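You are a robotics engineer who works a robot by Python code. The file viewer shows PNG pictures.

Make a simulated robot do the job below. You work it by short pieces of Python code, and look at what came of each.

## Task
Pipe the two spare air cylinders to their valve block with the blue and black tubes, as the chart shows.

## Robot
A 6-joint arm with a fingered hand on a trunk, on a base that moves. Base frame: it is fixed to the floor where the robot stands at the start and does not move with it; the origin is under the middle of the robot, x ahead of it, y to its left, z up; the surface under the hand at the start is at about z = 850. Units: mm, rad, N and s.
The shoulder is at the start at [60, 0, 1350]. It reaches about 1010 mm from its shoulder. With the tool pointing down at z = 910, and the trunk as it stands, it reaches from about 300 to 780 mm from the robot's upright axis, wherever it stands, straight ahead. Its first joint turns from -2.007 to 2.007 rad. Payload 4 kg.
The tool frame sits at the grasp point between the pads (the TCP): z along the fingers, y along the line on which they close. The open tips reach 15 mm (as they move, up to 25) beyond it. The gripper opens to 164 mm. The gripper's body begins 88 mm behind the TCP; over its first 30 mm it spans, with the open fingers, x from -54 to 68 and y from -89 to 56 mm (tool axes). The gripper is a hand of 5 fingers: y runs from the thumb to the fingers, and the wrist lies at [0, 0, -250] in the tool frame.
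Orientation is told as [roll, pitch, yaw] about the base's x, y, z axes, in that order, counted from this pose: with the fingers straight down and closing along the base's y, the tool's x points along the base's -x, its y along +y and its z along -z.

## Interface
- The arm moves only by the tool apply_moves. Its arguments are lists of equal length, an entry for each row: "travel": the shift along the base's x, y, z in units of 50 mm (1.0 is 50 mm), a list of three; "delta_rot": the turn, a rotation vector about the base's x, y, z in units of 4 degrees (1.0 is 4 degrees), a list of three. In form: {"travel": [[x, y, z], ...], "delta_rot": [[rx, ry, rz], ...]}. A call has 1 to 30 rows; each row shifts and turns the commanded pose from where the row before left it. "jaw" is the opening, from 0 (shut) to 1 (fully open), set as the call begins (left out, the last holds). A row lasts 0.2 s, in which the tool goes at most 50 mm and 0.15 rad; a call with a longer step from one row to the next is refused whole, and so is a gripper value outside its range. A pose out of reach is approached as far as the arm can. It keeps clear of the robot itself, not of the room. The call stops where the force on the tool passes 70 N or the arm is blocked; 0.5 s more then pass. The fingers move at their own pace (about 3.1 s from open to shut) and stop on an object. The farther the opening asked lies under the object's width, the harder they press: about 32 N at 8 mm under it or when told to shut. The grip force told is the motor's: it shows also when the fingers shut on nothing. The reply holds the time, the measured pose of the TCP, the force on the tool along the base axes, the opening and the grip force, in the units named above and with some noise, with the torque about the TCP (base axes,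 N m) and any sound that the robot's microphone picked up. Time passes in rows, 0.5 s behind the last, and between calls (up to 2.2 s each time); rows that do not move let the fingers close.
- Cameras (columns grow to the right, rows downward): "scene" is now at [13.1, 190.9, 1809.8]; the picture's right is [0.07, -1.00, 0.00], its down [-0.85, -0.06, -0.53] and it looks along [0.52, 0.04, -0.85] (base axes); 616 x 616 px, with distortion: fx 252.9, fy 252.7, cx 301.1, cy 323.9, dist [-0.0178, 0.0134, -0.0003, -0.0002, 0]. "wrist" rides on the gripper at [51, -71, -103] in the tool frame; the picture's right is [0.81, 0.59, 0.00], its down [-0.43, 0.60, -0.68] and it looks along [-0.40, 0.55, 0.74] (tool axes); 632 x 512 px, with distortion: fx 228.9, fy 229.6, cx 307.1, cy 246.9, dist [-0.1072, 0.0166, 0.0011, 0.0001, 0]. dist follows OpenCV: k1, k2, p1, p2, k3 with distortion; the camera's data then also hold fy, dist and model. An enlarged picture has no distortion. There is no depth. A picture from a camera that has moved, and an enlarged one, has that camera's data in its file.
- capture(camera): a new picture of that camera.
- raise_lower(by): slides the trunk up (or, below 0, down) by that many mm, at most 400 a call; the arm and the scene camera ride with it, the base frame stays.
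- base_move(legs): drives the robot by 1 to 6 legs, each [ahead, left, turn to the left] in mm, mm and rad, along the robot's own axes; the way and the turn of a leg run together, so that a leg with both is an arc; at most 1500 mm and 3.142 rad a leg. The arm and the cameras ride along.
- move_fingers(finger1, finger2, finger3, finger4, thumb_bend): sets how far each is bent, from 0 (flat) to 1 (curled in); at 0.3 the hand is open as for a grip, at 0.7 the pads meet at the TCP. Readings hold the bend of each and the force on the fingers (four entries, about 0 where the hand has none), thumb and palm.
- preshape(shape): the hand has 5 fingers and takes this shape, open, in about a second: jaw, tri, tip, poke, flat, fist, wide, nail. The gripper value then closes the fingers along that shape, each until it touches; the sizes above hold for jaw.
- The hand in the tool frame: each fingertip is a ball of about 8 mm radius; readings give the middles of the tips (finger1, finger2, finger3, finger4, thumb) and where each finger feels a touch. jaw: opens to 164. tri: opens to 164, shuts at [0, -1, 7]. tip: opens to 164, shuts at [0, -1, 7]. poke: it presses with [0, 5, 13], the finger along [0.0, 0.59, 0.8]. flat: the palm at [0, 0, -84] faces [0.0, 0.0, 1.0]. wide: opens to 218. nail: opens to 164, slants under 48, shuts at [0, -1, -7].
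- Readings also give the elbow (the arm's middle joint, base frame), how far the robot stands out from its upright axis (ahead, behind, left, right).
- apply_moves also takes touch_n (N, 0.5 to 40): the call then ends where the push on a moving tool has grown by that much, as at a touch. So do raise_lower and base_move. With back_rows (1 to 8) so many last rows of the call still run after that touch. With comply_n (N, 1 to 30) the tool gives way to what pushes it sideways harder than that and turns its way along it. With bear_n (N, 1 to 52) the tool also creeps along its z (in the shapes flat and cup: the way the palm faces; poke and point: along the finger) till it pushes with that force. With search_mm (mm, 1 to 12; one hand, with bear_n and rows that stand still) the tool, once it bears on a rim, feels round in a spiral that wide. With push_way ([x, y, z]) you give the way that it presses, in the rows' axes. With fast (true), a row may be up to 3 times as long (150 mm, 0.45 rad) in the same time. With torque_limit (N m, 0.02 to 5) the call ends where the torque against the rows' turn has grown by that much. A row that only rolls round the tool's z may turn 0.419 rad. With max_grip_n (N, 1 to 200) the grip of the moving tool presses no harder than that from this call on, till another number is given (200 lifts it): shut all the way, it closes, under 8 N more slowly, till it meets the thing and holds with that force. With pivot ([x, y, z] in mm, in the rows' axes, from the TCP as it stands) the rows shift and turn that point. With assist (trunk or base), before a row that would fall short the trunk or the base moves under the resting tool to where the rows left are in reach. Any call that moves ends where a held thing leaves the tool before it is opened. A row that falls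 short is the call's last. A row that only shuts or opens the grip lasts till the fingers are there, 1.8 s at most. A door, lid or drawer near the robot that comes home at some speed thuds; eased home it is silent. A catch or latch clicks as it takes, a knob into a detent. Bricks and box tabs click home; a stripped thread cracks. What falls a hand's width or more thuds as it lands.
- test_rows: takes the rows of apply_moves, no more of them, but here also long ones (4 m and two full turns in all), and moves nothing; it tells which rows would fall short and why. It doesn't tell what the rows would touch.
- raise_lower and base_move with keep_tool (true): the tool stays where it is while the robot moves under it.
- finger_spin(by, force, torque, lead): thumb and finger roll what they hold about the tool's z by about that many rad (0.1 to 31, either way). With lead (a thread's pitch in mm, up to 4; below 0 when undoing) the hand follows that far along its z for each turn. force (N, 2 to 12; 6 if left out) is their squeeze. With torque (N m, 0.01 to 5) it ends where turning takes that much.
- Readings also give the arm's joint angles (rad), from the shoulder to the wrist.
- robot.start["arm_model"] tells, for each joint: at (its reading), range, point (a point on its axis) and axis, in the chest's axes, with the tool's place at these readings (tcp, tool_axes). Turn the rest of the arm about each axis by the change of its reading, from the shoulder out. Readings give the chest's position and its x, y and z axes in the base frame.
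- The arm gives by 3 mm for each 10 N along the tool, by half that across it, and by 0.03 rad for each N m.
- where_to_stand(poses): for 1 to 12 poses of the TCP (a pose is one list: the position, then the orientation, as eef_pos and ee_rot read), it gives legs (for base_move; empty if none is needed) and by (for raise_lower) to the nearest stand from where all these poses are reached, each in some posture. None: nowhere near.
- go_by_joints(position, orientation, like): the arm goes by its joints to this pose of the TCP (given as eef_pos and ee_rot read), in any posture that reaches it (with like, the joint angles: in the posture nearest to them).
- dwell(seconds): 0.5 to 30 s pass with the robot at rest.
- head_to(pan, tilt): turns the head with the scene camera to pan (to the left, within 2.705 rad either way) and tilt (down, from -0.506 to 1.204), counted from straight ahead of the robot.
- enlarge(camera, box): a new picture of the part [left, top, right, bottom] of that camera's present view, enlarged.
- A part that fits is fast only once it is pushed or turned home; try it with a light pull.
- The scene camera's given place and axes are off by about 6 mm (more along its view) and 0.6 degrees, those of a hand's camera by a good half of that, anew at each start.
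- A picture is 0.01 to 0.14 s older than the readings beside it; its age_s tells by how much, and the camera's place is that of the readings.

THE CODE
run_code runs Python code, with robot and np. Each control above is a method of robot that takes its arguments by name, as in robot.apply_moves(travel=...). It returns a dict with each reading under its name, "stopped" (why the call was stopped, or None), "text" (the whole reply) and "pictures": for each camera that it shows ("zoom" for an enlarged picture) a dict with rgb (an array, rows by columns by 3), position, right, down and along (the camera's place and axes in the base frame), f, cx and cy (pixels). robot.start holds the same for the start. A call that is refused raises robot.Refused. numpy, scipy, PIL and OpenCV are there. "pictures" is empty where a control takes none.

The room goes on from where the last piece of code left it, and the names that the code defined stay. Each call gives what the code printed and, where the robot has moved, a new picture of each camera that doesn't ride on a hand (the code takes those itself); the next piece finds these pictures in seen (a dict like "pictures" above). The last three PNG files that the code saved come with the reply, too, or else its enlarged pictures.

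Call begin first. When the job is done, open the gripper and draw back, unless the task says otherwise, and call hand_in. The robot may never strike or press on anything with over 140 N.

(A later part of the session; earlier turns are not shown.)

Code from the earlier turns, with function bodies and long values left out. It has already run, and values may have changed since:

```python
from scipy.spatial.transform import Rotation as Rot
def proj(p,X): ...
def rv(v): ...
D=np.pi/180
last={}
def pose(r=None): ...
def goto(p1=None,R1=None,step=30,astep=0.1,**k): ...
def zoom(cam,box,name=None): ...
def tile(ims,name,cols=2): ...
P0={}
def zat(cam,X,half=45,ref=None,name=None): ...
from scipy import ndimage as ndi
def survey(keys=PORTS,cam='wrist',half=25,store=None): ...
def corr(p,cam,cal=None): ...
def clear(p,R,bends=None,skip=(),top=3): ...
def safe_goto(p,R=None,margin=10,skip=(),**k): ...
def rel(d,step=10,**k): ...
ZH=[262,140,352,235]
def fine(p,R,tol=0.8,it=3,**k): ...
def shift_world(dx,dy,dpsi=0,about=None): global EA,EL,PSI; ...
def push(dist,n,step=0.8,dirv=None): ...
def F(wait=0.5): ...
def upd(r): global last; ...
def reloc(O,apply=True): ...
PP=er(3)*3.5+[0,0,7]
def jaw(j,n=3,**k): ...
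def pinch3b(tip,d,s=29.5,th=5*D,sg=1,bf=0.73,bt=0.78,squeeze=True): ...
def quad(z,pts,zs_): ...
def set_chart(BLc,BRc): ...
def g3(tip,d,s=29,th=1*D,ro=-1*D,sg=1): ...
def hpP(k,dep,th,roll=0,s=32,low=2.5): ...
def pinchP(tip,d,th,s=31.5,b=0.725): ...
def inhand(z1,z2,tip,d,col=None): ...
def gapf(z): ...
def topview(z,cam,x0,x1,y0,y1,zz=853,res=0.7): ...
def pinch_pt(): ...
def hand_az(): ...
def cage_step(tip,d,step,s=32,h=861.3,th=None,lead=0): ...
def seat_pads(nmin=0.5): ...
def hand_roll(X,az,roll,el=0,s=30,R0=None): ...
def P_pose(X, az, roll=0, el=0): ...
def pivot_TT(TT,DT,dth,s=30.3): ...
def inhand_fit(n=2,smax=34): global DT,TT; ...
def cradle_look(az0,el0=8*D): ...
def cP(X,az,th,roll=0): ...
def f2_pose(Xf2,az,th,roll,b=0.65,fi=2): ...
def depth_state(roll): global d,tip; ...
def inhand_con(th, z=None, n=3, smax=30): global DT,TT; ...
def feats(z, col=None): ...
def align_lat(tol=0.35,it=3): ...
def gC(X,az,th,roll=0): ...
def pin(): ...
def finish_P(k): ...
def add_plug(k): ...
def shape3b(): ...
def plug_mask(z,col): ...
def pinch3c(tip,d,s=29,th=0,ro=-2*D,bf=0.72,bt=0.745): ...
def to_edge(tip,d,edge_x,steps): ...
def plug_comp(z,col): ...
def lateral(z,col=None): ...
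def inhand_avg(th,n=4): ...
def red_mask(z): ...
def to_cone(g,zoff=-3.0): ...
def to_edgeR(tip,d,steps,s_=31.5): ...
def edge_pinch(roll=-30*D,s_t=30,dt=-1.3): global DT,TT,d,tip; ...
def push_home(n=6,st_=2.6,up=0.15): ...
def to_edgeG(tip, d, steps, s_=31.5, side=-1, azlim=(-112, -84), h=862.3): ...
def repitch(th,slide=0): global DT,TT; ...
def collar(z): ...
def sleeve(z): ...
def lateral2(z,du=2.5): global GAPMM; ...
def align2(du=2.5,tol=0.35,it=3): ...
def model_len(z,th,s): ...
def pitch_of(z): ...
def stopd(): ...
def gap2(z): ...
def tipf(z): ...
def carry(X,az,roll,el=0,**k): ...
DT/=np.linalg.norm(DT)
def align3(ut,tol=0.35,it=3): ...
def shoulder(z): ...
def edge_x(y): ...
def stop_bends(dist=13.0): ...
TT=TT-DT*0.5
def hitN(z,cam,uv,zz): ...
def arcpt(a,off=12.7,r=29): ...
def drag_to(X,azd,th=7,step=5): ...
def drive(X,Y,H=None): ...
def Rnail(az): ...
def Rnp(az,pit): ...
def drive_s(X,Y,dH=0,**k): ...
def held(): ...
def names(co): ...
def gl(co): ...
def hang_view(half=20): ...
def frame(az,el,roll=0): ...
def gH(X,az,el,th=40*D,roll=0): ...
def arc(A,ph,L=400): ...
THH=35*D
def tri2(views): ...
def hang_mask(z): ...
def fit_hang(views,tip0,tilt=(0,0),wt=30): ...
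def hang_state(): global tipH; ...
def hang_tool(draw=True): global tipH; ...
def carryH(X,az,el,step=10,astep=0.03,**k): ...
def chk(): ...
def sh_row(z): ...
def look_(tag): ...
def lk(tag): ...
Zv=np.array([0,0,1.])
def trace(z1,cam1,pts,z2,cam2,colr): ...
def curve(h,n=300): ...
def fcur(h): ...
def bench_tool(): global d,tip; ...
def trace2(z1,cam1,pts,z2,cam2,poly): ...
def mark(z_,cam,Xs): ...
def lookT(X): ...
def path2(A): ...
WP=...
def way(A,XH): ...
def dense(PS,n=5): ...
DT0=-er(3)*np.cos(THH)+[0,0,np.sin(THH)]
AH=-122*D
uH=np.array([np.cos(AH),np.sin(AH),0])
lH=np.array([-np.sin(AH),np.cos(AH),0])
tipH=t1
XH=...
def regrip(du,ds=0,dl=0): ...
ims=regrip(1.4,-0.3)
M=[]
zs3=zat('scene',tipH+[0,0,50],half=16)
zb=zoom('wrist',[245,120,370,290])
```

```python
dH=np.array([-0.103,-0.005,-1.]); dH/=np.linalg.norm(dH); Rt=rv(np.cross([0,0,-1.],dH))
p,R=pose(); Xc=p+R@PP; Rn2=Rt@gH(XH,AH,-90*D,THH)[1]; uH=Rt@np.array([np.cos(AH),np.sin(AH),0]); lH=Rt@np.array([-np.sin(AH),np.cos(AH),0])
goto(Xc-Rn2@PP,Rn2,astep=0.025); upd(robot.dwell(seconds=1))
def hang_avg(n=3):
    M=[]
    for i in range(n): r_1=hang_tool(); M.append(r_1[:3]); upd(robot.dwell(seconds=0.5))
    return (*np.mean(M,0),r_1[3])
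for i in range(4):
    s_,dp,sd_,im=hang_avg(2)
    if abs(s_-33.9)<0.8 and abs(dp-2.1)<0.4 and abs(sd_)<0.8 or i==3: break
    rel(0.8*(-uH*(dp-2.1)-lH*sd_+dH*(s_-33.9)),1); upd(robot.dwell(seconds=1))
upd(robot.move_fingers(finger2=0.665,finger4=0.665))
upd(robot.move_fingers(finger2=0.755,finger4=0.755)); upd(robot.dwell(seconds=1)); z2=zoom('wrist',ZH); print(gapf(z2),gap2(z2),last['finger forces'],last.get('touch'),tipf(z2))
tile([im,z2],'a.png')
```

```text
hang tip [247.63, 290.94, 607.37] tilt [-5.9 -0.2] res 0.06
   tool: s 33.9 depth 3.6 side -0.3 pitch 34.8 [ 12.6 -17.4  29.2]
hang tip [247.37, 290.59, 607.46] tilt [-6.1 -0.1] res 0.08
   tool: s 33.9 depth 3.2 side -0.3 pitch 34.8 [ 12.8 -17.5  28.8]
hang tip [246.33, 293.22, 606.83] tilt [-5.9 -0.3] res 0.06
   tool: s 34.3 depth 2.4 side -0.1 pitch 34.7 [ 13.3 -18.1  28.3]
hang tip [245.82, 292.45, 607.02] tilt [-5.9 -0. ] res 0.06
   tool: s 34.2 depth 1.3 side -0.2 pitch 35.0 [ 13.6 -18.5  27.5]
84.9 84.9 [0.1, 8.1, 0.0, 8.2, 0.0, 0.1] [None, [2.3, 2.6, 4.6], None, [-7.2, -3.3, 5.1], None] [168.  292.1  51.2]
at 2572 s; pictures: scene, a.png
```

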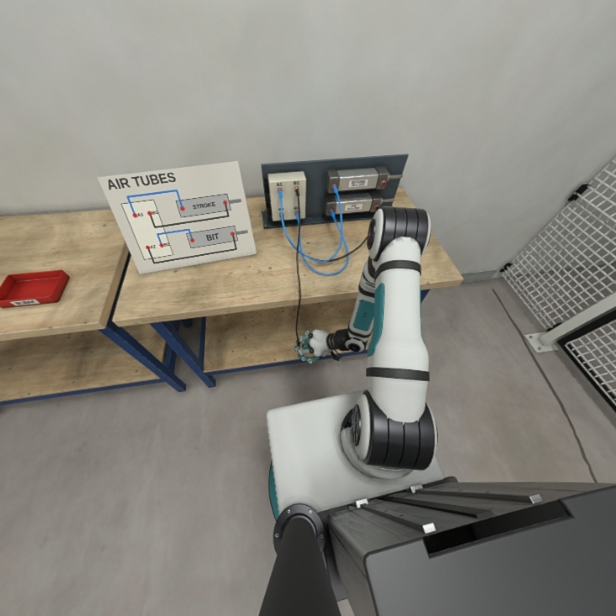

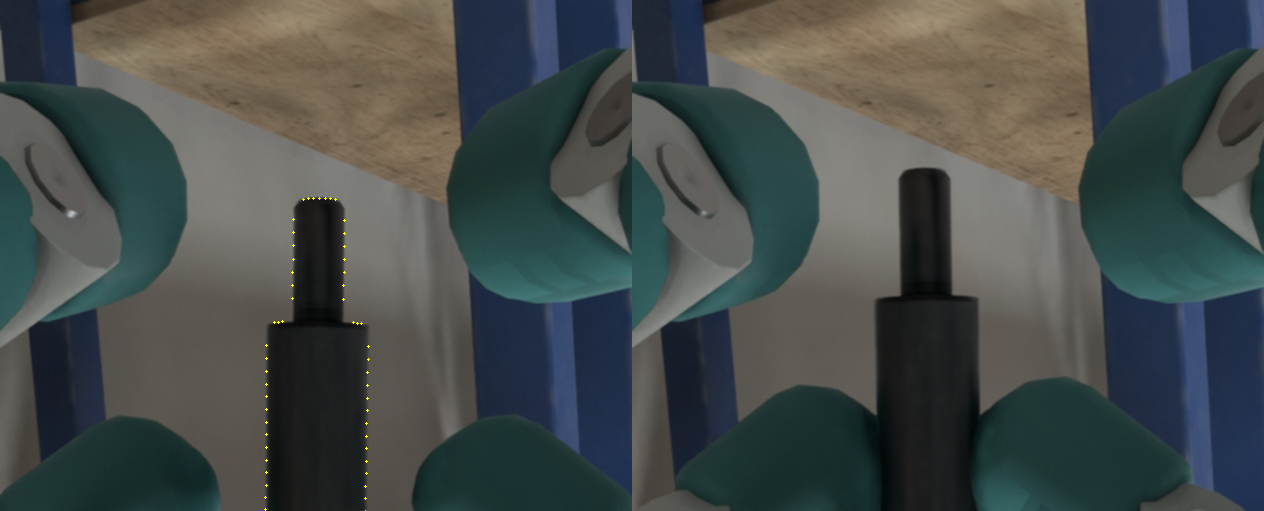

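```python
ims=[]; g=85
for k_ in range(4):
    upd(robot.move_fingers(finger2=0.68,finger4=0.68)); upd(robot.move_fingers(finger2=0.645,finger4=0.645)); rel(uH*np.clip((g-78)/8.,-1.5,1.5),0.5); upd(robot.dwell(seconds=4))
    s_,dp,sd_,im=hang_avg(2)
    if abs(sd_)>0.9 or abs(s_-33.9)>1.0:
        rel(-lH*sd_+dH*(s_-33.9),0.7); upd(robot.dwell(seconds=1)); s_,dp,sd_,im=hang_avg(2)
    upd(robot.move_fingers(finger2=0.665,finger4=0.665)); upd(robot.move_fingers(finger2=0.678,finger4=0.678))
    upd(robot.move_fingers(finger2=0.755,finger4=0.755)); upd(robot.dwell(seconds=1)); z2=zoom('wrist',ZH); g=gapf(z2); tf=tipf(z2); print('TRY',round(dp,1),g,last['finger forces'],last.get('touch'),tf); ims.append(z2)
    if 74<=g<=82 and abs(tf[1]-315)<13: break
tile(ims,'a.png')
```

```text
hang tip [243.98, 291.37, 606.92] tilt [-7.6  0. ] res 0.04
   tool: s 34.6 depth 0.6 side -0.3 pitch 34.2 [ 14.8 -18.8  26.7]
hang tip [243.99, 291.36, 606.92] tilt [-7.5  0.1] res 0.04
   tool: s 34.6 depth 0.6 side -0.2 pitch 34.2 [ 14.8 -18.8  26.7]
TRY 0.6 92.3 [0.0, 7.8, 0.1, 8.2, 0.0, 0.0] [None, [5.5, 2.4, 3.9], None, [-4.6, -3.8, 4.7], None] [165.  324.5  51.9]
hang tip [245.03, 290.93, 607.85] tilt [-7.8  0. ] res 0.05
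   tool: s 34.5 depth 2.4 side 0.4 pitch 34.0 [ 14.8 -17.5  28.1]
hang tip [245.08, 291.0, 607.83] tilt [-7.8  0. ] res 0.05
   tool: s 34.5 depth 2.5 side 0.4 pitch 34.0 [ 14.8 -17.5  28.1]
TRY 2.4 88.8 [0.0, 8.7, 0.1, 9.0, 0.0, 0.0] [None, [3.7, 3.9, 5.7], None, [-5.8, -3.1, 4.5], None] [168.  325.   51.1]
hang tip [218.02, 247.07, 618.93] tilt [ 0.1 -0. ] res 0.19
   tool: s 22.7 depth -49.6 side 3.9 pitch 38.0 [ 27.8 -34.8 -18.1]
hang tip [212.04, 232.19, 622.66] tilt [ 9. -0.] res 0.10
   tool: s 13.3 depth -66.1 side 2.3 pitch 41.8 [ 29.6 -41.7 -33. ]
hang tip [246.23, 293.74, 606.92] tilt [-6.8  2. ] res 0.03
   tool: s 50.1 depth 3.9 side -2.0 pitch 36.1 [ 20.  -27.3  39.6]
hang tip [246.26, 293.77, 606.9] tilt [-6.9  1.9] res 0.03
   tool: s 50.1 depth 4.1 side -2.0 pitch 36.0 [ 20.  -27.3  39.6]
TRY 4.0 24.6 [0.0, 2.1, 0.0, 1.3, 0.1, 0.1] [None, [3.8, 0.8, 6.9], None, [-2.1, -3.2, 7.2], None] [ 25.  321.7  49.5]
hang tip [243.95, 293.43, 605.78] tilt [-7.   1.5] res 0.03
   tool: s 51.6 depth 3.0 side -1.1 pitch 35.7 [ 21.9 -28.4  39.4]
hang tip [243.94, 293.41, 605.79] tilt [-7.1  1.5] res 0.03
   tool: s 51.6 depth 3.0 side -1.1 pitch 35.6 [ 22.  -28.4  39.4]
hang tip [243.5, 292.84, 607.15] tilt [-8.4  0.1] res 0.05
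   tool: s 32.8 depth 1.6 side 0.9 pitch 33.7 [ 14.8 -16.4  26.3]
hang tip [243.59, 292.87, 607.15] tilt [-8.1  0.1] res 0.04
   tool: s 32.8 depth 1.6 side 1.0 pitch 33.9 [ 14.7 -16.4  26.4]
TRY 1.6 94.2 [0.0, 8.1, 0.1, 8.6, 0.1, 0.0] [None, [3.8, 3.7, 3.7], None, [-4.6, -2.7, 5.0], None] [183.  318.   51.9]
at 2634 s; pictures: scene, a.png
```

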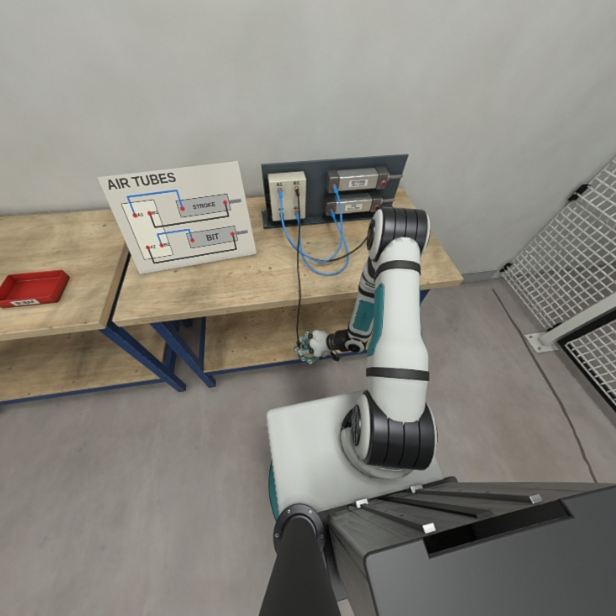

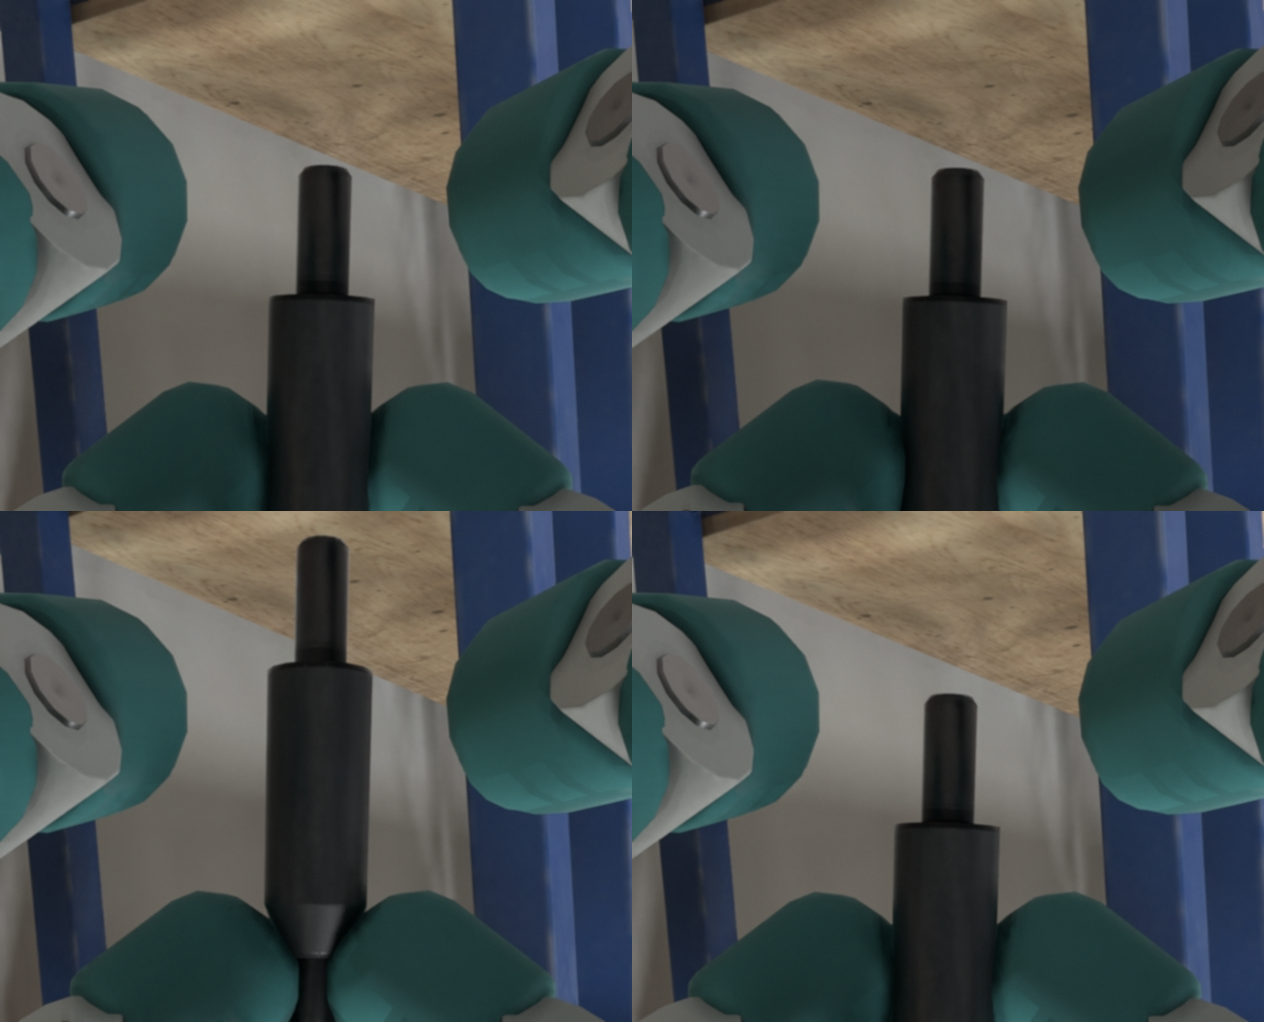

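```python
def hang_safe(n=2):
    global tipH
    M=[]; good=tipH.copy()
    for i in range(n+3):
        r_1=hang_tool()
        if -3<r_1[1]<9 and 28<r_1[0]<40: M.append(r_1[:3]); good=tipH.copy()
        else: tipH=good.copy()
        if len(M)>=n: break
        upd(robot.dwell(seconds=0.5))
    return (*np.mean(M,0),r_1[3])
ims=[]; tgt=3.3
for k_ in range(3):
    upd(robot.move_fingers(finger2=0.68,finger4=0.68)); upd(robot.move_fingers(finger2=0.645,finger4=0.645)); upd(robot.dwell(seconds=3))
    for i in range(4):
        s_,dp,sd_,im=hang_safe(2)
        if abs(s_-33.9)<0.9 and abs(dp-tgt)<0.4 and abs(sd_)<0.9 or i==3: break
        rel(0.8*(-uH*(dp-tgt)-lH*sd_+dH*(s_-33.9)),1); upd(robot.dwell(seconds=1))
    upd(robot.move_fingers(finger2=0.665,finger4=0.665)); upd(robot.move_fingers(finger2=0.678,finger4=0.678))
    upd(robot.move_fingers(finger2=0.755,finger4=0.755)); upd(robot.dwell(seconds=1)); z2=zoom('wrist',ZH); g=gapf(z2); tf=tipf(z2); print('TRY',round(dp,1),g,last['finger forces'],last.get('touch'),tf); ims.append(z2)
    if 74<=g<=83 and abs(tf[1]-315)<16: break
    tgt=dp+np.clip((g-78)/9.,-1,1)
tile(ims,'a.png')
```

```text
hang tip [245.71, 291.0, 606.59] tilt [-7.4  0.1] res 0.04
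   tool: s 33.0 depth 0.9 side -1.5 pitch 34.3 [ 12.8 -18.5  26.2]
hang tip [245.82, 291.17, 606.55] tilt [-7.3  0.1] res 0.04
   tool: s 33.1 depth 1.1 side -1.5 pitch 34.3 [ 12.7 -18.4  26.4]
hang tip [244.78, 290.88, 606.08] tilt [-7.2  0.1] res 0.03
   tool: s 33.3 depth 2.6 side -0.2 pitch 34.4 [ 13.4 -17.1  27.8]
hang tip [244.84, 290.95, 606.06] tilt [-7.2  0. ] res 0.04
   tool: s 33.4 depth 2.6 side -0.1 pitch 34.4 [ 13.4 -17.1  27.8]
hang tip [246.77, 290.73, 606.11] tilt [-7.5  0. ] res 0.04
   tool: s 34.5 depth 3.7 side -0.5 pitch 34.3 [ 13.5 -17.5  29.3]
hang tip [246.83, 290.6, 606.14] tilt [-7.3  0.1] res 0.04
   tool: s 34.5 depth 3.5 side -0.5 pitch 34.4 [ 13.5 -17.6  29.2]
TRY 3.6 79.7 [0.1, 8.4, 0.0, 8.5, 0.0, 0.0] [None, [3.2, 4.1, 5.8], None, [-7.2, -2.0, 6.7], None] [176.  323.6  50.2]
at 2648 s; pictures: scene, a.png
```

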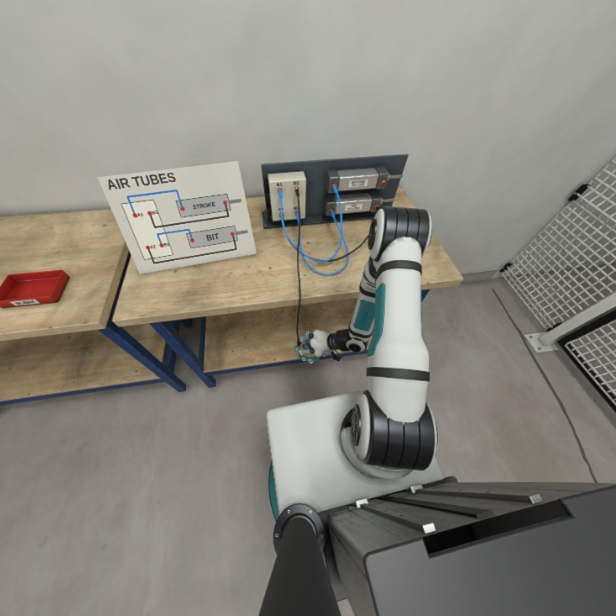

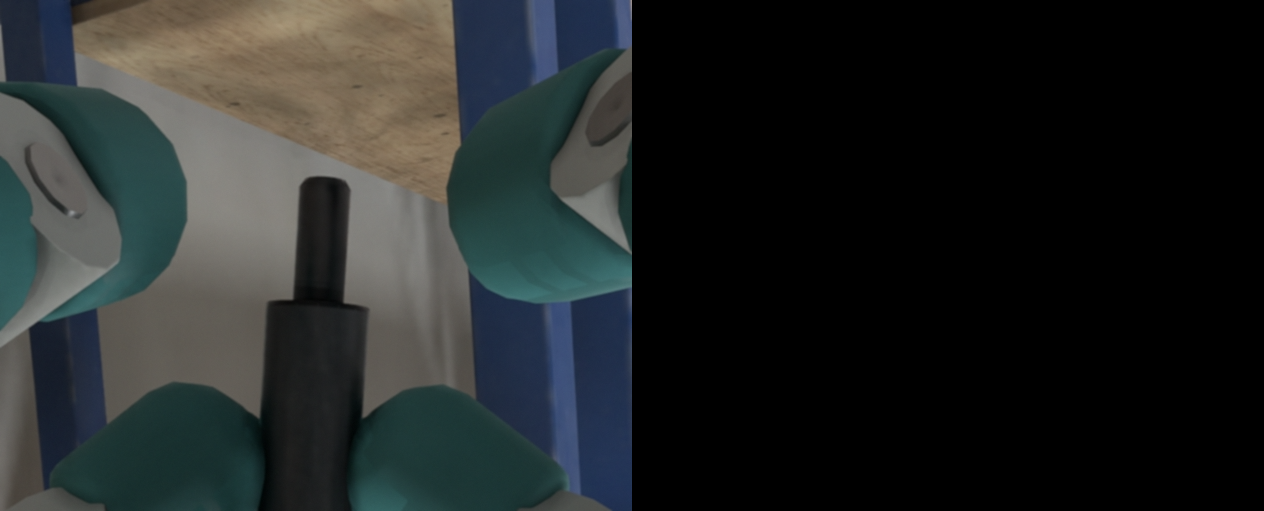

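```python
_plug_mask=plug_mask
def hang_mask2(z,col=None):
    m=hang_mask(z); m[:,:235]=False; m[:,395:]=False; return m
plug_mask=hang_mask2
z=zoom('wrist',ZH)
try:
    th,s0=pitch_of(z); print(th,s0)
    im=inhand_con(np.clip(th,33,37)*D,z); print(TT,DT)
finally: plug_mask=_plug_mask
b1,b5=stop_bends(13.2); print(b1,b5)
upd(robot.move_fingers(finger1=b1-0.025,thumb_bend=b5-0.025)); z1=zoom('wrist',ZH); print(last['finger forces'],gap2(z1),tipf(z1))
b1=float(np.clip(b1,0.65,0.667)); b5=float(np.clip(b5,0.65,0.667))
upd(robot.move_fingers(finger1=b1,thumb_bend=b5)); upd(robot.dwell(seconds=0.5)); z2=zoom('wrist',ZH); print(last['finger forces'],gap2(z2),tipf(z2),last['fingertips'])
tile([im,z1,z2],'a.png')
```

```text
36.27738397860255 34.47682328261551
in hand: s 34.6 side 0.2 yaw -3.4 mid [-2.   1.   6.2] res 0.78 px
[ 15.8 -20.4  26.7] [ 0.5 -0.6  0.6]
0.666 0.662
[0.0, 8.6, 0.0, 8.6, 0.0, 0.0] 79.2 [176.  323.6  50.2]
[1.3, 9.9, 0.0, 8.9, 2.2, 0.1] 78.7 [184.  328.3  49.5] [[16.5, -4.6, 6.7], [7.2, 7.1, 6.1], [11.2, -16.5, -47.0], [-10.6, -4.3, 7.1], [-0.2, -16.8, 6.8]]
at 2650 s; pictures: scene, a.png
```

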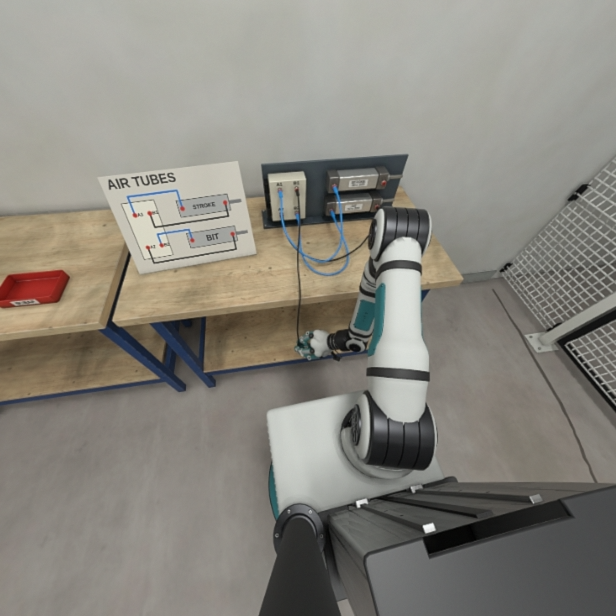

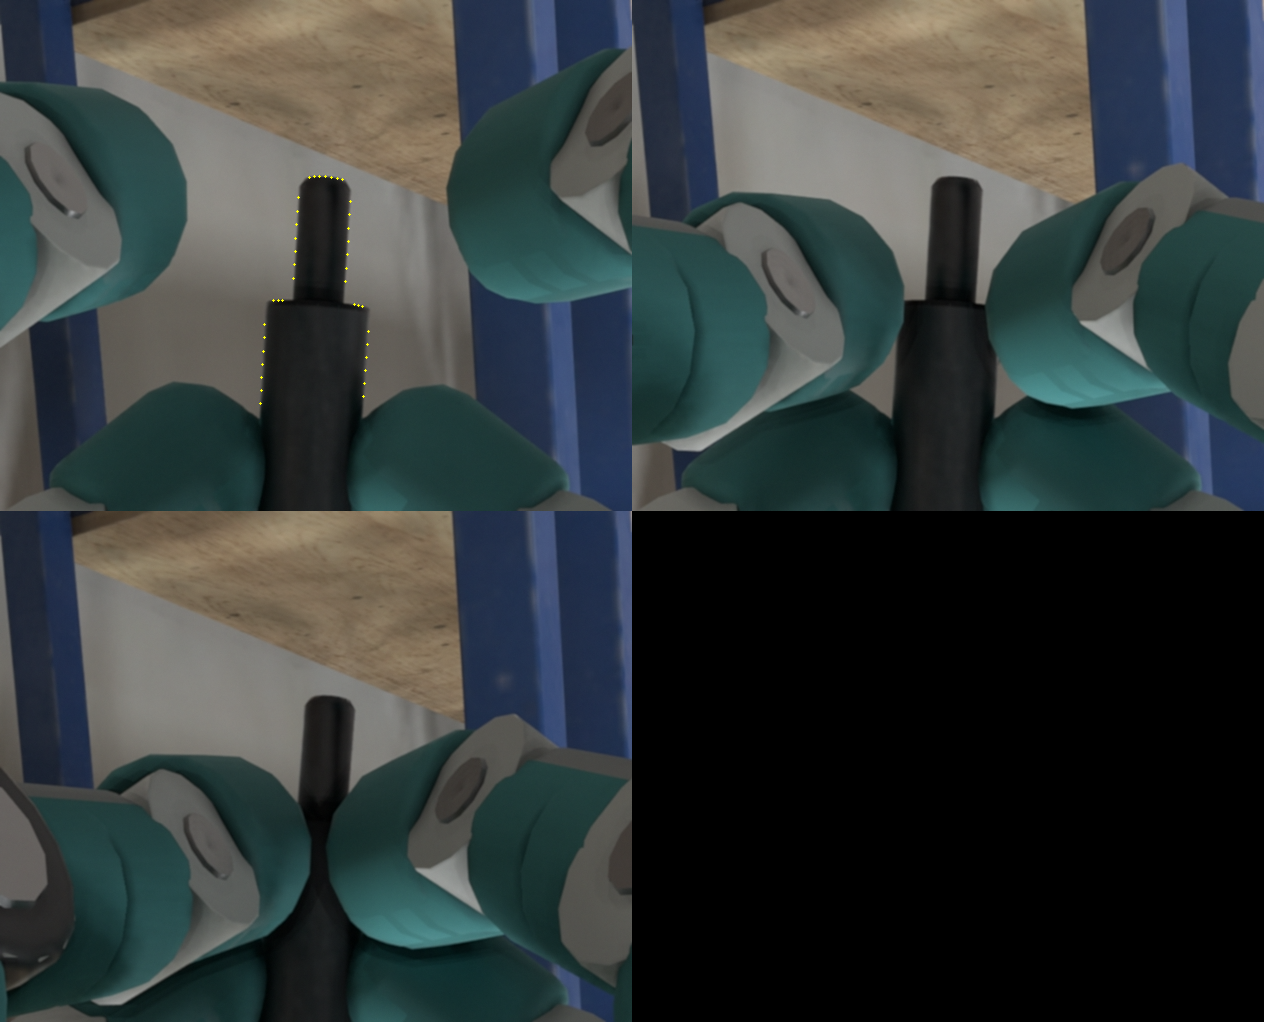

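```python
upd(robot.move_fingers(finger1=0.663,thumb_bend=0.656)); upd(robot.dwell(seconds=0.5)); ims=[]; ok=chk()
p,R=pose(); XH=p+R@PP; Rb=gH(XH,PSI,0,THH)[1]; w_=Rot.from_matrix(Rb@R.T).as_rotvec(); print(np.linalg.norm(w_)/D)
PS=[]
for t_,X in WP[1:]:
    R_=rv(w_*t_)@R; PS.append((np.array(X,float)-R_@PP,R_)); print(np.round(R_@DT0,2).tolist(),clear(*PS[-1],top=1))
for p_,R_ in PS[:4]:
    if not ok: break
    r=safe_goto(p_,R_,step=10,astep=0.03); ok=chk() and r is not None
zs=zoom('scene',[230,140,470,380])
tile([np.vstack([np.hstack(ims[:2]),np.hstack(ims[-2:])]),zs],'a.png')
```

```text
gap 78.6 tip [181.  319.8  49.5] ff [1.4, 8.5, 0.1, 9.1, 0.0, 0.1] pos [244.1, 280.5, 639.7] q [0.3 1.1 0.  2.2 1.8 0.9 2.5] t 2651.4 
139.11977032807107
[0.03, -0.2, -0.98] [(67.8, 'table', 'body')]
[0.22, -0.39, -0.89] [(48.1, 'table', 'f4.0')]
[0.41, -0.49, -0.77] [(50.7, 'table', 'f5.2')]
[0.63, -0.52, -0.58] [(92.1, 'table', 'f1.2')]
[0.81, -0.45, -0.37] [(144.6, 'table', 'f2.2')]
[0.94, -0.29, -0.17] [(116.8, 'plugBR', 'f1.2')]
[1.0, -0.07, 0.0] [(57.5, 'fitSR', 'f5.2')]
gap 77.9 tip [179.  317.1  47.9] ff [1.4, 8.4, 0.0, 8.9, 0.0, 0.1] pos [222.5, 198.3, 682.2] q [0.5 0.9 0.  2.2 1.5 0.8 2.4] t 2653.9 
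gap 77.5 tip [178.  317.   49.2] ff [1.4, 8.6, 0.1, 9.0, 0.1, 0.0] pos [214.2, 118.6, 774.1] q [0.6 0.5 0.  2.3 1.  0.8 2.5] t 2657.2 
gap 77.4 tip [178.  316.4  50.7] ff [1.6, 8.5, 0.1, 8.9, 0.1, 0.0] pos [224.6, 53.0, 883.6] q [0.7 0.3 0.  2.2 0.7 0.9 2.6] t 2660.4 
gap 78.2 tip [178.  315.8  49.8] ff [1.6, 8.4, 0.0, 8.9, 0.0, 0.0] pos [289.0, -4.9, 962.8] q [0.6 0.2 0.  2.  0.5 0.9 2.5] t 2663.5
at 2663 s; pictures: scene, a.png
```

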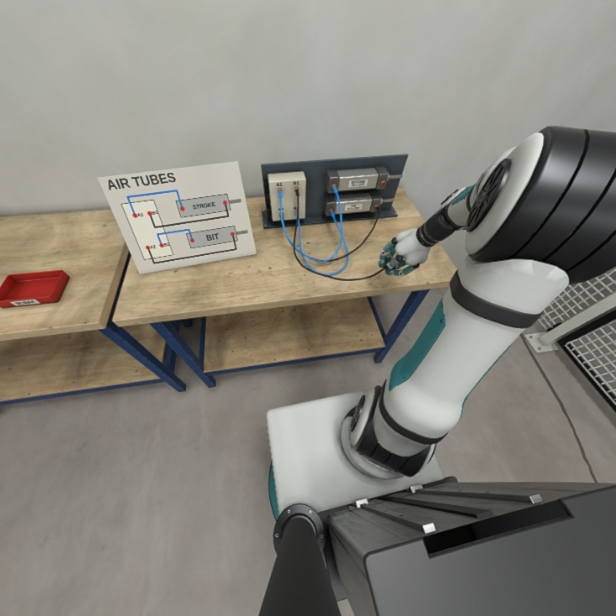

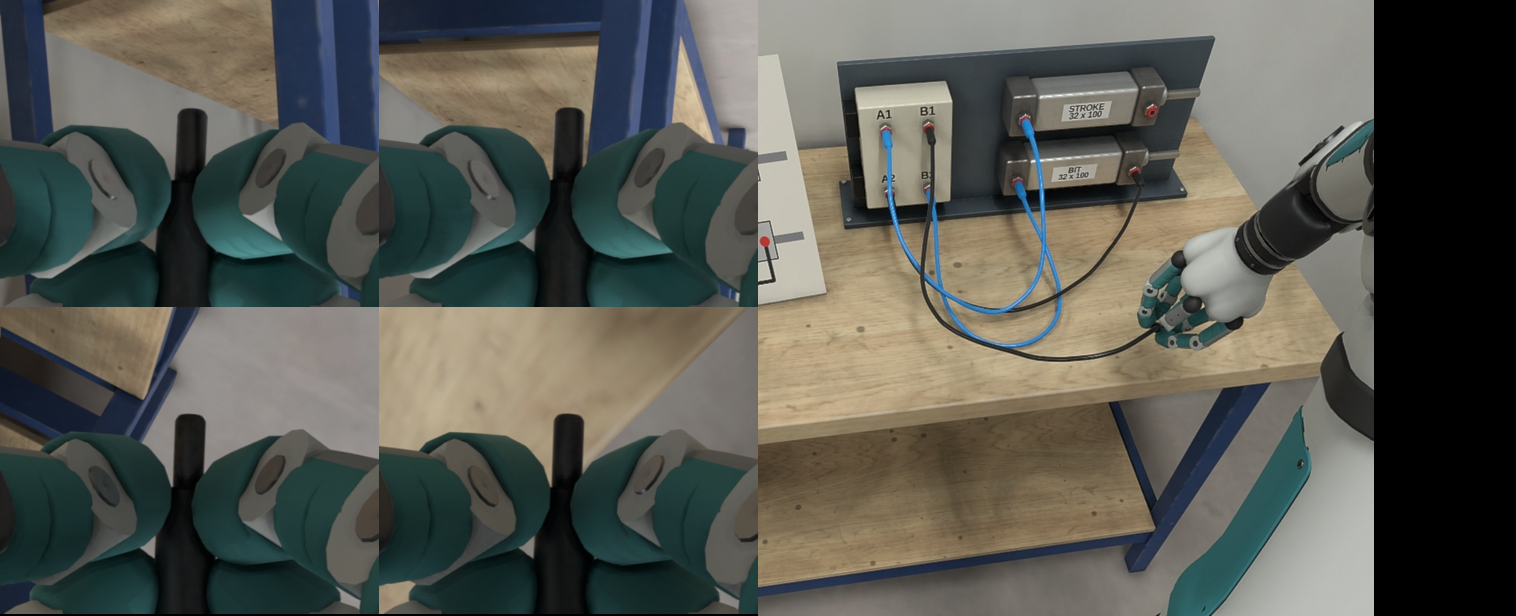

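```python
ims=[]
R_=PS[4][1]; r=safe_goto(np.array([300,-30,1090.])-R_@PP,R_,step=10,astep=0.03); ok=chk() and r is not None
if ok: drive_s(-75,205); ok=chk()
if ok: R_=PS[5][1]; r=safe_goto(np.array([500,-100,1080.])-R_@PP,R_,step=10,astep=0.03); ok=chk() and r is not None
if ok: ok=carryH(np.array([550,-116,1055.]),PSI,0)
zs=zoom('scene',[230,160,450,380]); w=robot.capture(camera='wrist')['pictures']['wrist']
tile([np.vstack([np.hstack(ims[:2]),np.hstack(ims[-2:])]),zs,w],'a.png')
```

```text
gap 76.8 tip [178.  316.6  49.7] ff [1.6, 8.5, 0.0, 9.0, 0.0, 0.0] pos [300.3, -32.6, 1097.0] q [0.6 0.1 0.  1.8 0.4 1.1 2.4] t 2666.9 
None [-75.1, 203.1, -0.011]
gap 77.6 tip [131.  352.7  13.7] ff [1.7, 8.5, 0.0, 8.9, 0.0, 0.1] pos [446.8, -41.7, 1096.8] q [0.6 0.1 0.  1.8 0.4 1.1 2.4] t 2668.7 
gap 77.5 tip [  0.  342.7  24. ] ff [1.6, 8.3, 0.1, 9.0, 0.0, 0.1] pos [499.0, -102.2, 1087.7] q [0.7 0.2 0.  1.7 0.4 0.9 2. ] t 2671.8 
gap 76.9 tip [ 28.  310.1  52.8] ff [1.6, 8.5, 0.0, 9.1, 0.1, 0.0] q [0.6 0.3 0.  1.7 0.5 0.7 1.6] t 2675.2
at 2675 s; pictures: scene, a.png
```

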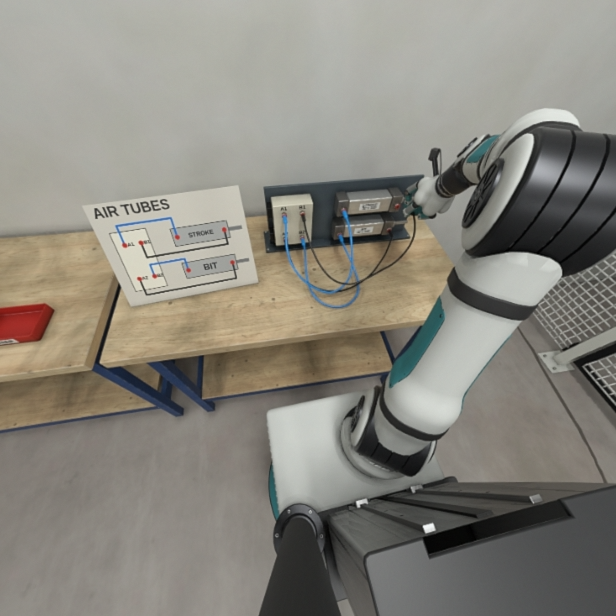

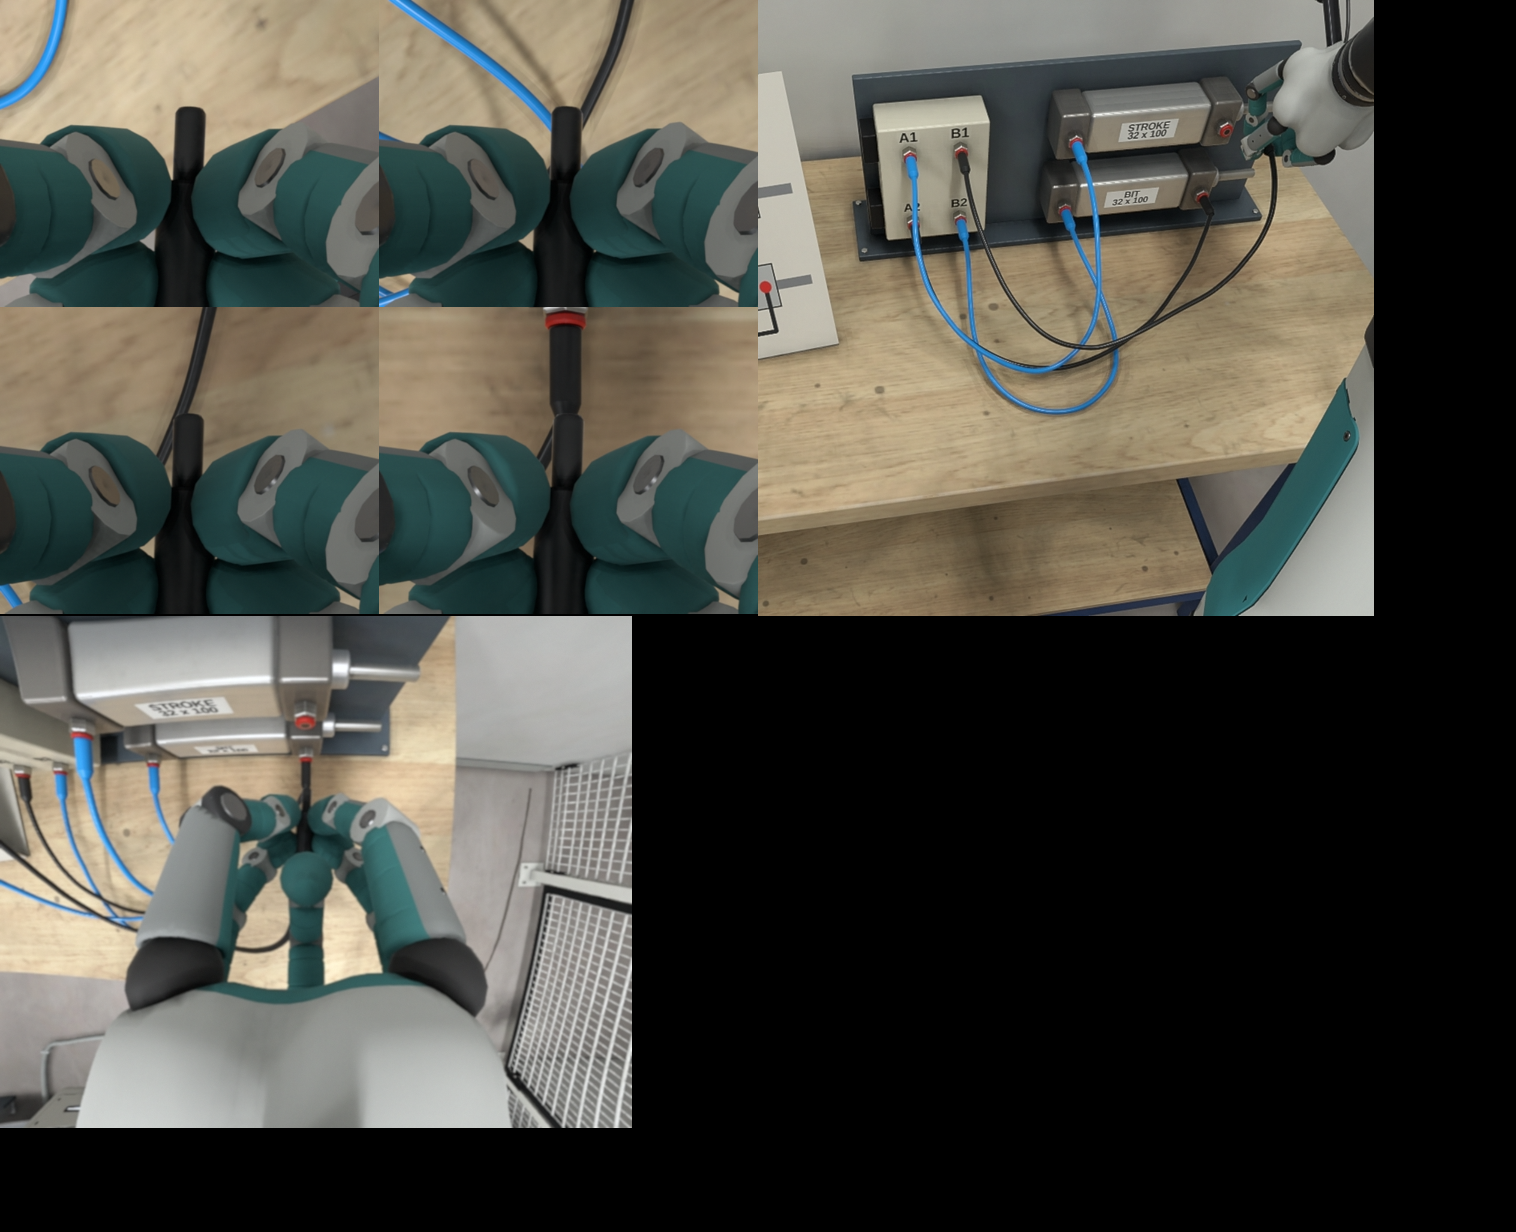

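```python
KEY='SR'
O=[]; print(survey(keys=['SR'],cam='wrist',half=25,store=O)); print(survey(keys=['SR'],cam='scene',half=12,store=O))
ims=[]
ok=carryH(P0['SR']-EA*66+EL*14+[0,0,14],PSI,0)
print(survey(keys=['SR'],cam='wrist',half=25,store=O))
reloc(O); print(P0['SR'],PSI/D)
for o in O: print(o['k'],o['cam'],o['uv'],proj(corr(o['p'],o['cam']),P0[o['k']]),o['dia'])
z=zoom('wrist',ZH); im=inhand_con(34.7*D,z); print(TT,DT)
tile([im,zoom('wrist',[240,70,375,180])],'a.png')
```

```text
['SR']
['SR']
gap 76.3 tip [177.  314.7  47.6] ff [1.4, 8.5, 0.0, 9.1, 0.1, 0.1] q [0.6 0.3 0.  1.7 0.5 0.6 1.7] t 2676.5
['SR']
reloc [-0.3  1.2 -0.   0.1] res [-0.3  0.6 -0.7  0.3  0.5 -0.6]
[ 638.4 -120.7 1018.3] -4.049757539569201
SR wrist [295.3 201.5] [292.2 208.3] 130.19287109375
SR scene [273.  293.3] [265.1 297.3] 44.608402252197266
SR wrist [286.9 212. ] [292.9 205.1] 152.0837860107422
in hand: s 33.9 side 0.6 yaw -1.5 mid [-1.5  1.1  6.6] res 1.40 px
[ 15.1 -21.2  25.8] [ 0.5 -0.6  0.6]
at 2677 s; pictures: scene, a.png
```

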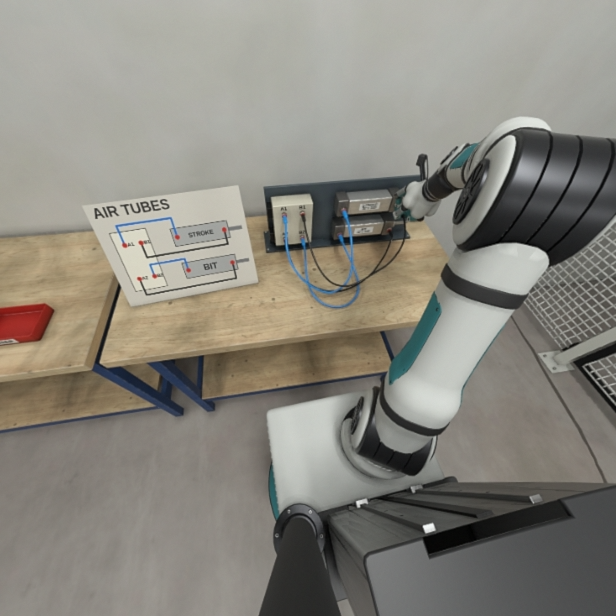

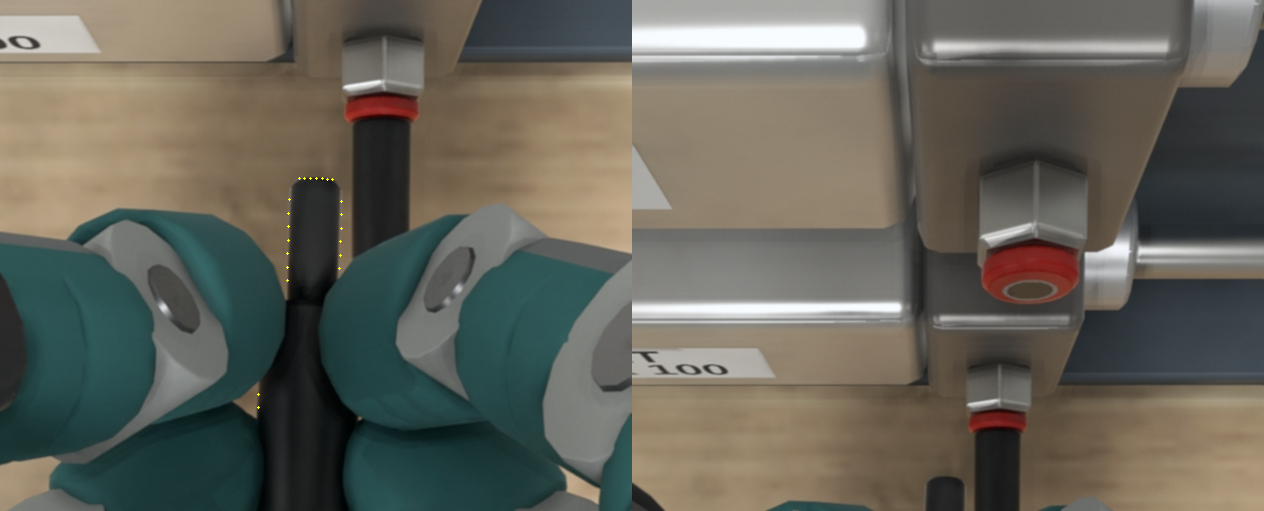

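```python
def tip_meas(z,uc=314):
    L=np.asarray(z['rgb']).astype(float).mean(2)
    def edge(pr,x0):
        g=np.abs(np.gradient(ndi.gaussian_filter1d(pr,0.8))); i=g.argmax(); s=slice(max(i-3,0),i+4); return x0+(np.arange(len(g))[s]*g[s]).sum()/g[s].sum()
    vt=edge(L[168:192,uc-8:uc+9].mean(1),168)
    pr=ndi.gaussian_filter1d(L[290:320,uc-16:uc+2].mean(1),0.7); 
    ws=[edge(L[v:v+10,uc+12:uc+36].mean(0),uc+12)-edge(L[v:v+10,uc-38:uc-12].mean(0),uc-38) for v in range(200,260,10)]
    return vt,290+pr.argmin(),290+np.gradient(pr).argmax(),np.mean(ws)
print('now',tip_meas(z))
print('just pinched (pitch 36.3)',tip_meas(z1,323)); print('stops hard',tip_meas(z2,328))
for th in (32,35,38,41,44):
    print(th,[ (np.round(model_len(z,th*D,s0),1).tolist()) for s0 in (34.0,)],np.diff(model_len(z,th*D,34.0)))
A_=np.asarray(z['rgb']).astype(float); tile([np.clip(A_[150:350,250:380]*2.2,0,255).repeat(3,0).repeat(3,1),np.clip(np.asarray(z1['rgb']).astype(float)[150:350,250:380]*2.2,0,255).repeat(3,0).repeat(3,1)],'a.png')
```

```text
now (np.float64(177.12175015600891), np.int64(298), np.int64(305), np.float64(48.18176226787833))
just pinched (pitch 36.3) (np.float64(176.15490051459733), np.int64(298), np.int64(305), np.float64(50.27682686856107))
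stops hard (np.float64(184.26970706978588), np.int64(307), np.int64(310), np.float64(49.42148191767115))
32 [[175.6, 305.2]] [129.6]
35 [[177.0, 303.7]] [126.7]
38 [[179.3, 302.8]] [123.5]
41 [[182.3, 302.3]] [120.]
44 [[186.1, 302.4]] [116.3]
at 2677 s; pictures: a.png
```

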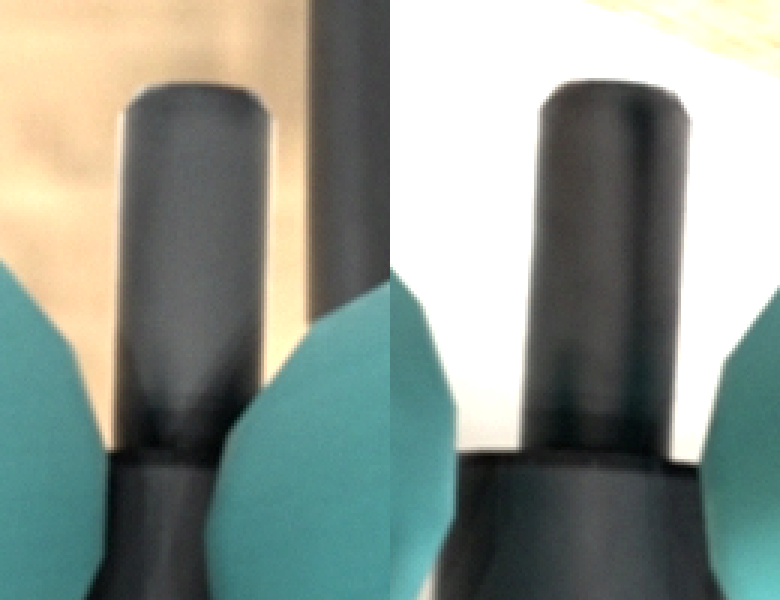

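```python
MID=None; repitch(35.7*D); print(TT,DT)
ims=[]
ok=carry(P0['SR']-EA*12,PSI,0,el=-1.5*D,step=8,astep=0.03)
fine(*P_pose(P0['SR']-EA*3.5,PSI,0,-1.5*D),it=2)
ut=316.0
z0=align3(ut)
r=push(9,2.5,0.7); z1=zoom('wrist',ZH); print(collar(z1),gap2(z1))
tile([z0,z1],'a.png')
```

```text
s 33.9
[ 14.9 -21.   26.3] [ 0.5 -0.6  0.6]
gap 76.8 tip [177.  308.5  60.2] ff [1.5, 8.4, 0.1, 9.1, 0.1, 0.0] q [0.6 0.4 0.  1.6 0.5 0.7 1.6] t 2677.9
  collar 315.825 118.5 129 right by -0.02 gap 76.7 [1.5, 8.5, 0.0, 9.1, 0.0, 0.0]
push: tip [ 1.3 -0.4  0.3] F [-1.4 -0.5  0.2] ff [1.3, 9.2, 0.0, 9.6, 0.0, 0.0] stopped in row 10: the force on the tool []
(np.float64(316.7631578947368), np.float64(165.0), np.int64(127)) 75.6
at 2681 s; pictures: scene, a.png
```

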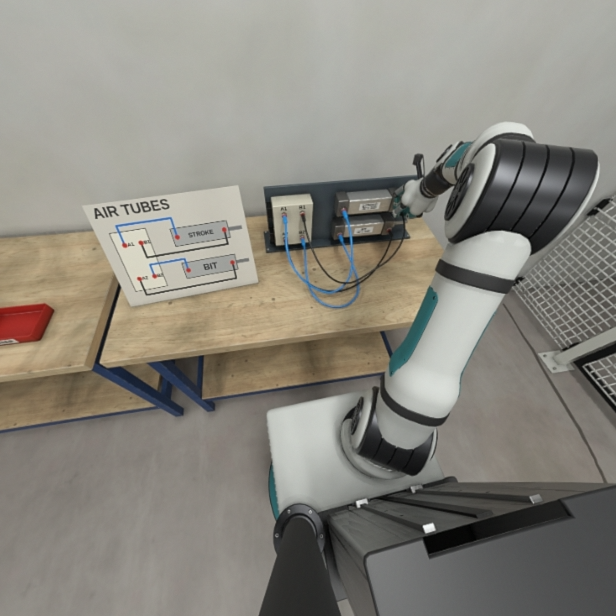

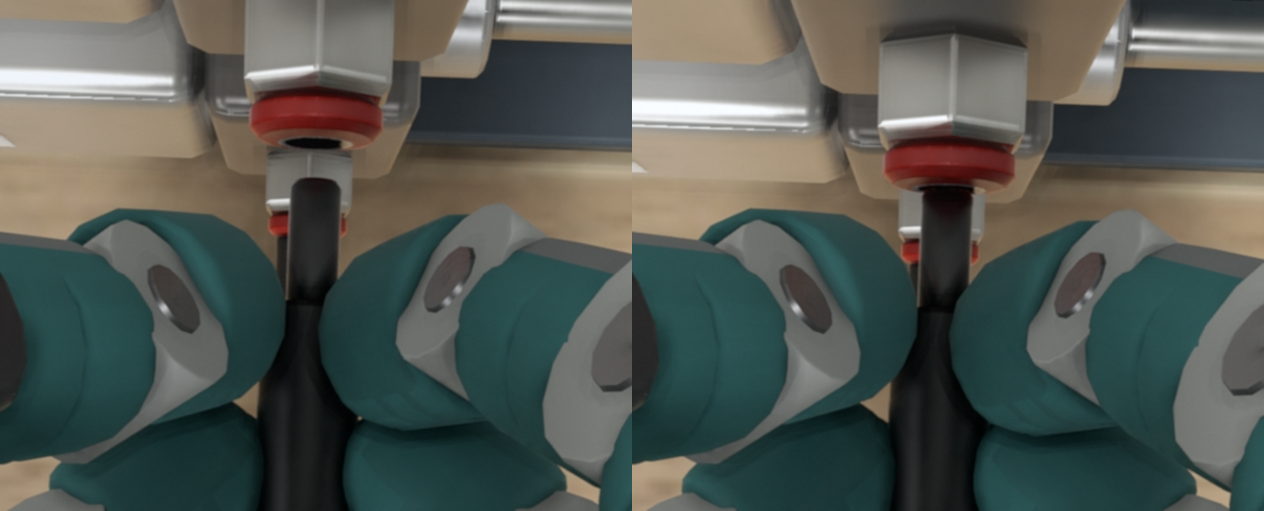

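```python
za=zoom('wrist',[293,163,321,186])
A_=np.asarray(za['rgb']).astype(float)
B_=np.asarray(z0['rgb']).astype(float)[90:210,240:390].repeat(4,0).repeat(4,1)
tile([np.clip(255*(A_/255)**0.6,0,255),np.clip(255*(B_/255)**0.6,0,255)],'a.png')
```

```text
at 2681 s; pictures: a.png
```

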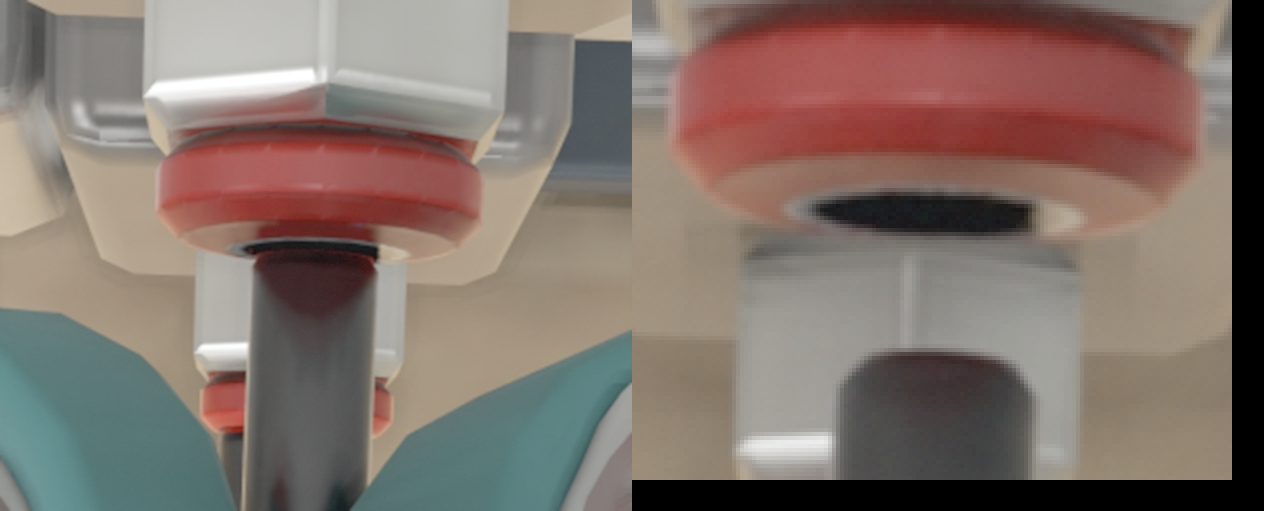

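```python
rel(-EA*3,1); rel(Zv*1.7,0.6); z0=align3(316.0)
r=push(9.5,2.5,0.7); z1=zoom('wrist',ZH); print(collar(z1),gap2(z1),F())
za=zoom('wrist',[293,163,321,186]); A_=np.asarray(za['rgb']).astype(float)
tile([z1,np.clip(255*(A_/255)**0.6,0,255)],'a.png')
```

```text
collar 321.07894736842104 140.0 127 right by 0.60 gap 76.4 [1.5, 8.6, 0.1, 9.0, 0.0, 0.0]
  collar 320.97222222222223 140.5 127 right by 0.59 gap 75.8 [1.5, 8.5, 0.1, 9.2, 0.0, 0.0]
  collar 311.0 138.5 127 right by -0.60 gap 74.9 [1.5, 8.7, 0.1, 9.1, 0.0, 0.0]
push: tip [5.1 0.8 0.8] F [-0.9 -0.3  0.2] ff [1.7, 8.9, 0.0, 9.2, 0.1, 0.0] stopped in row 12: the force on the tool []
(np.float64(320.3157894736842), np.float64(195.0), np.int64(123)) 74.6 [-0.2 -0.4  0.1]
at 2689 s; pictures: scene, a.png
```

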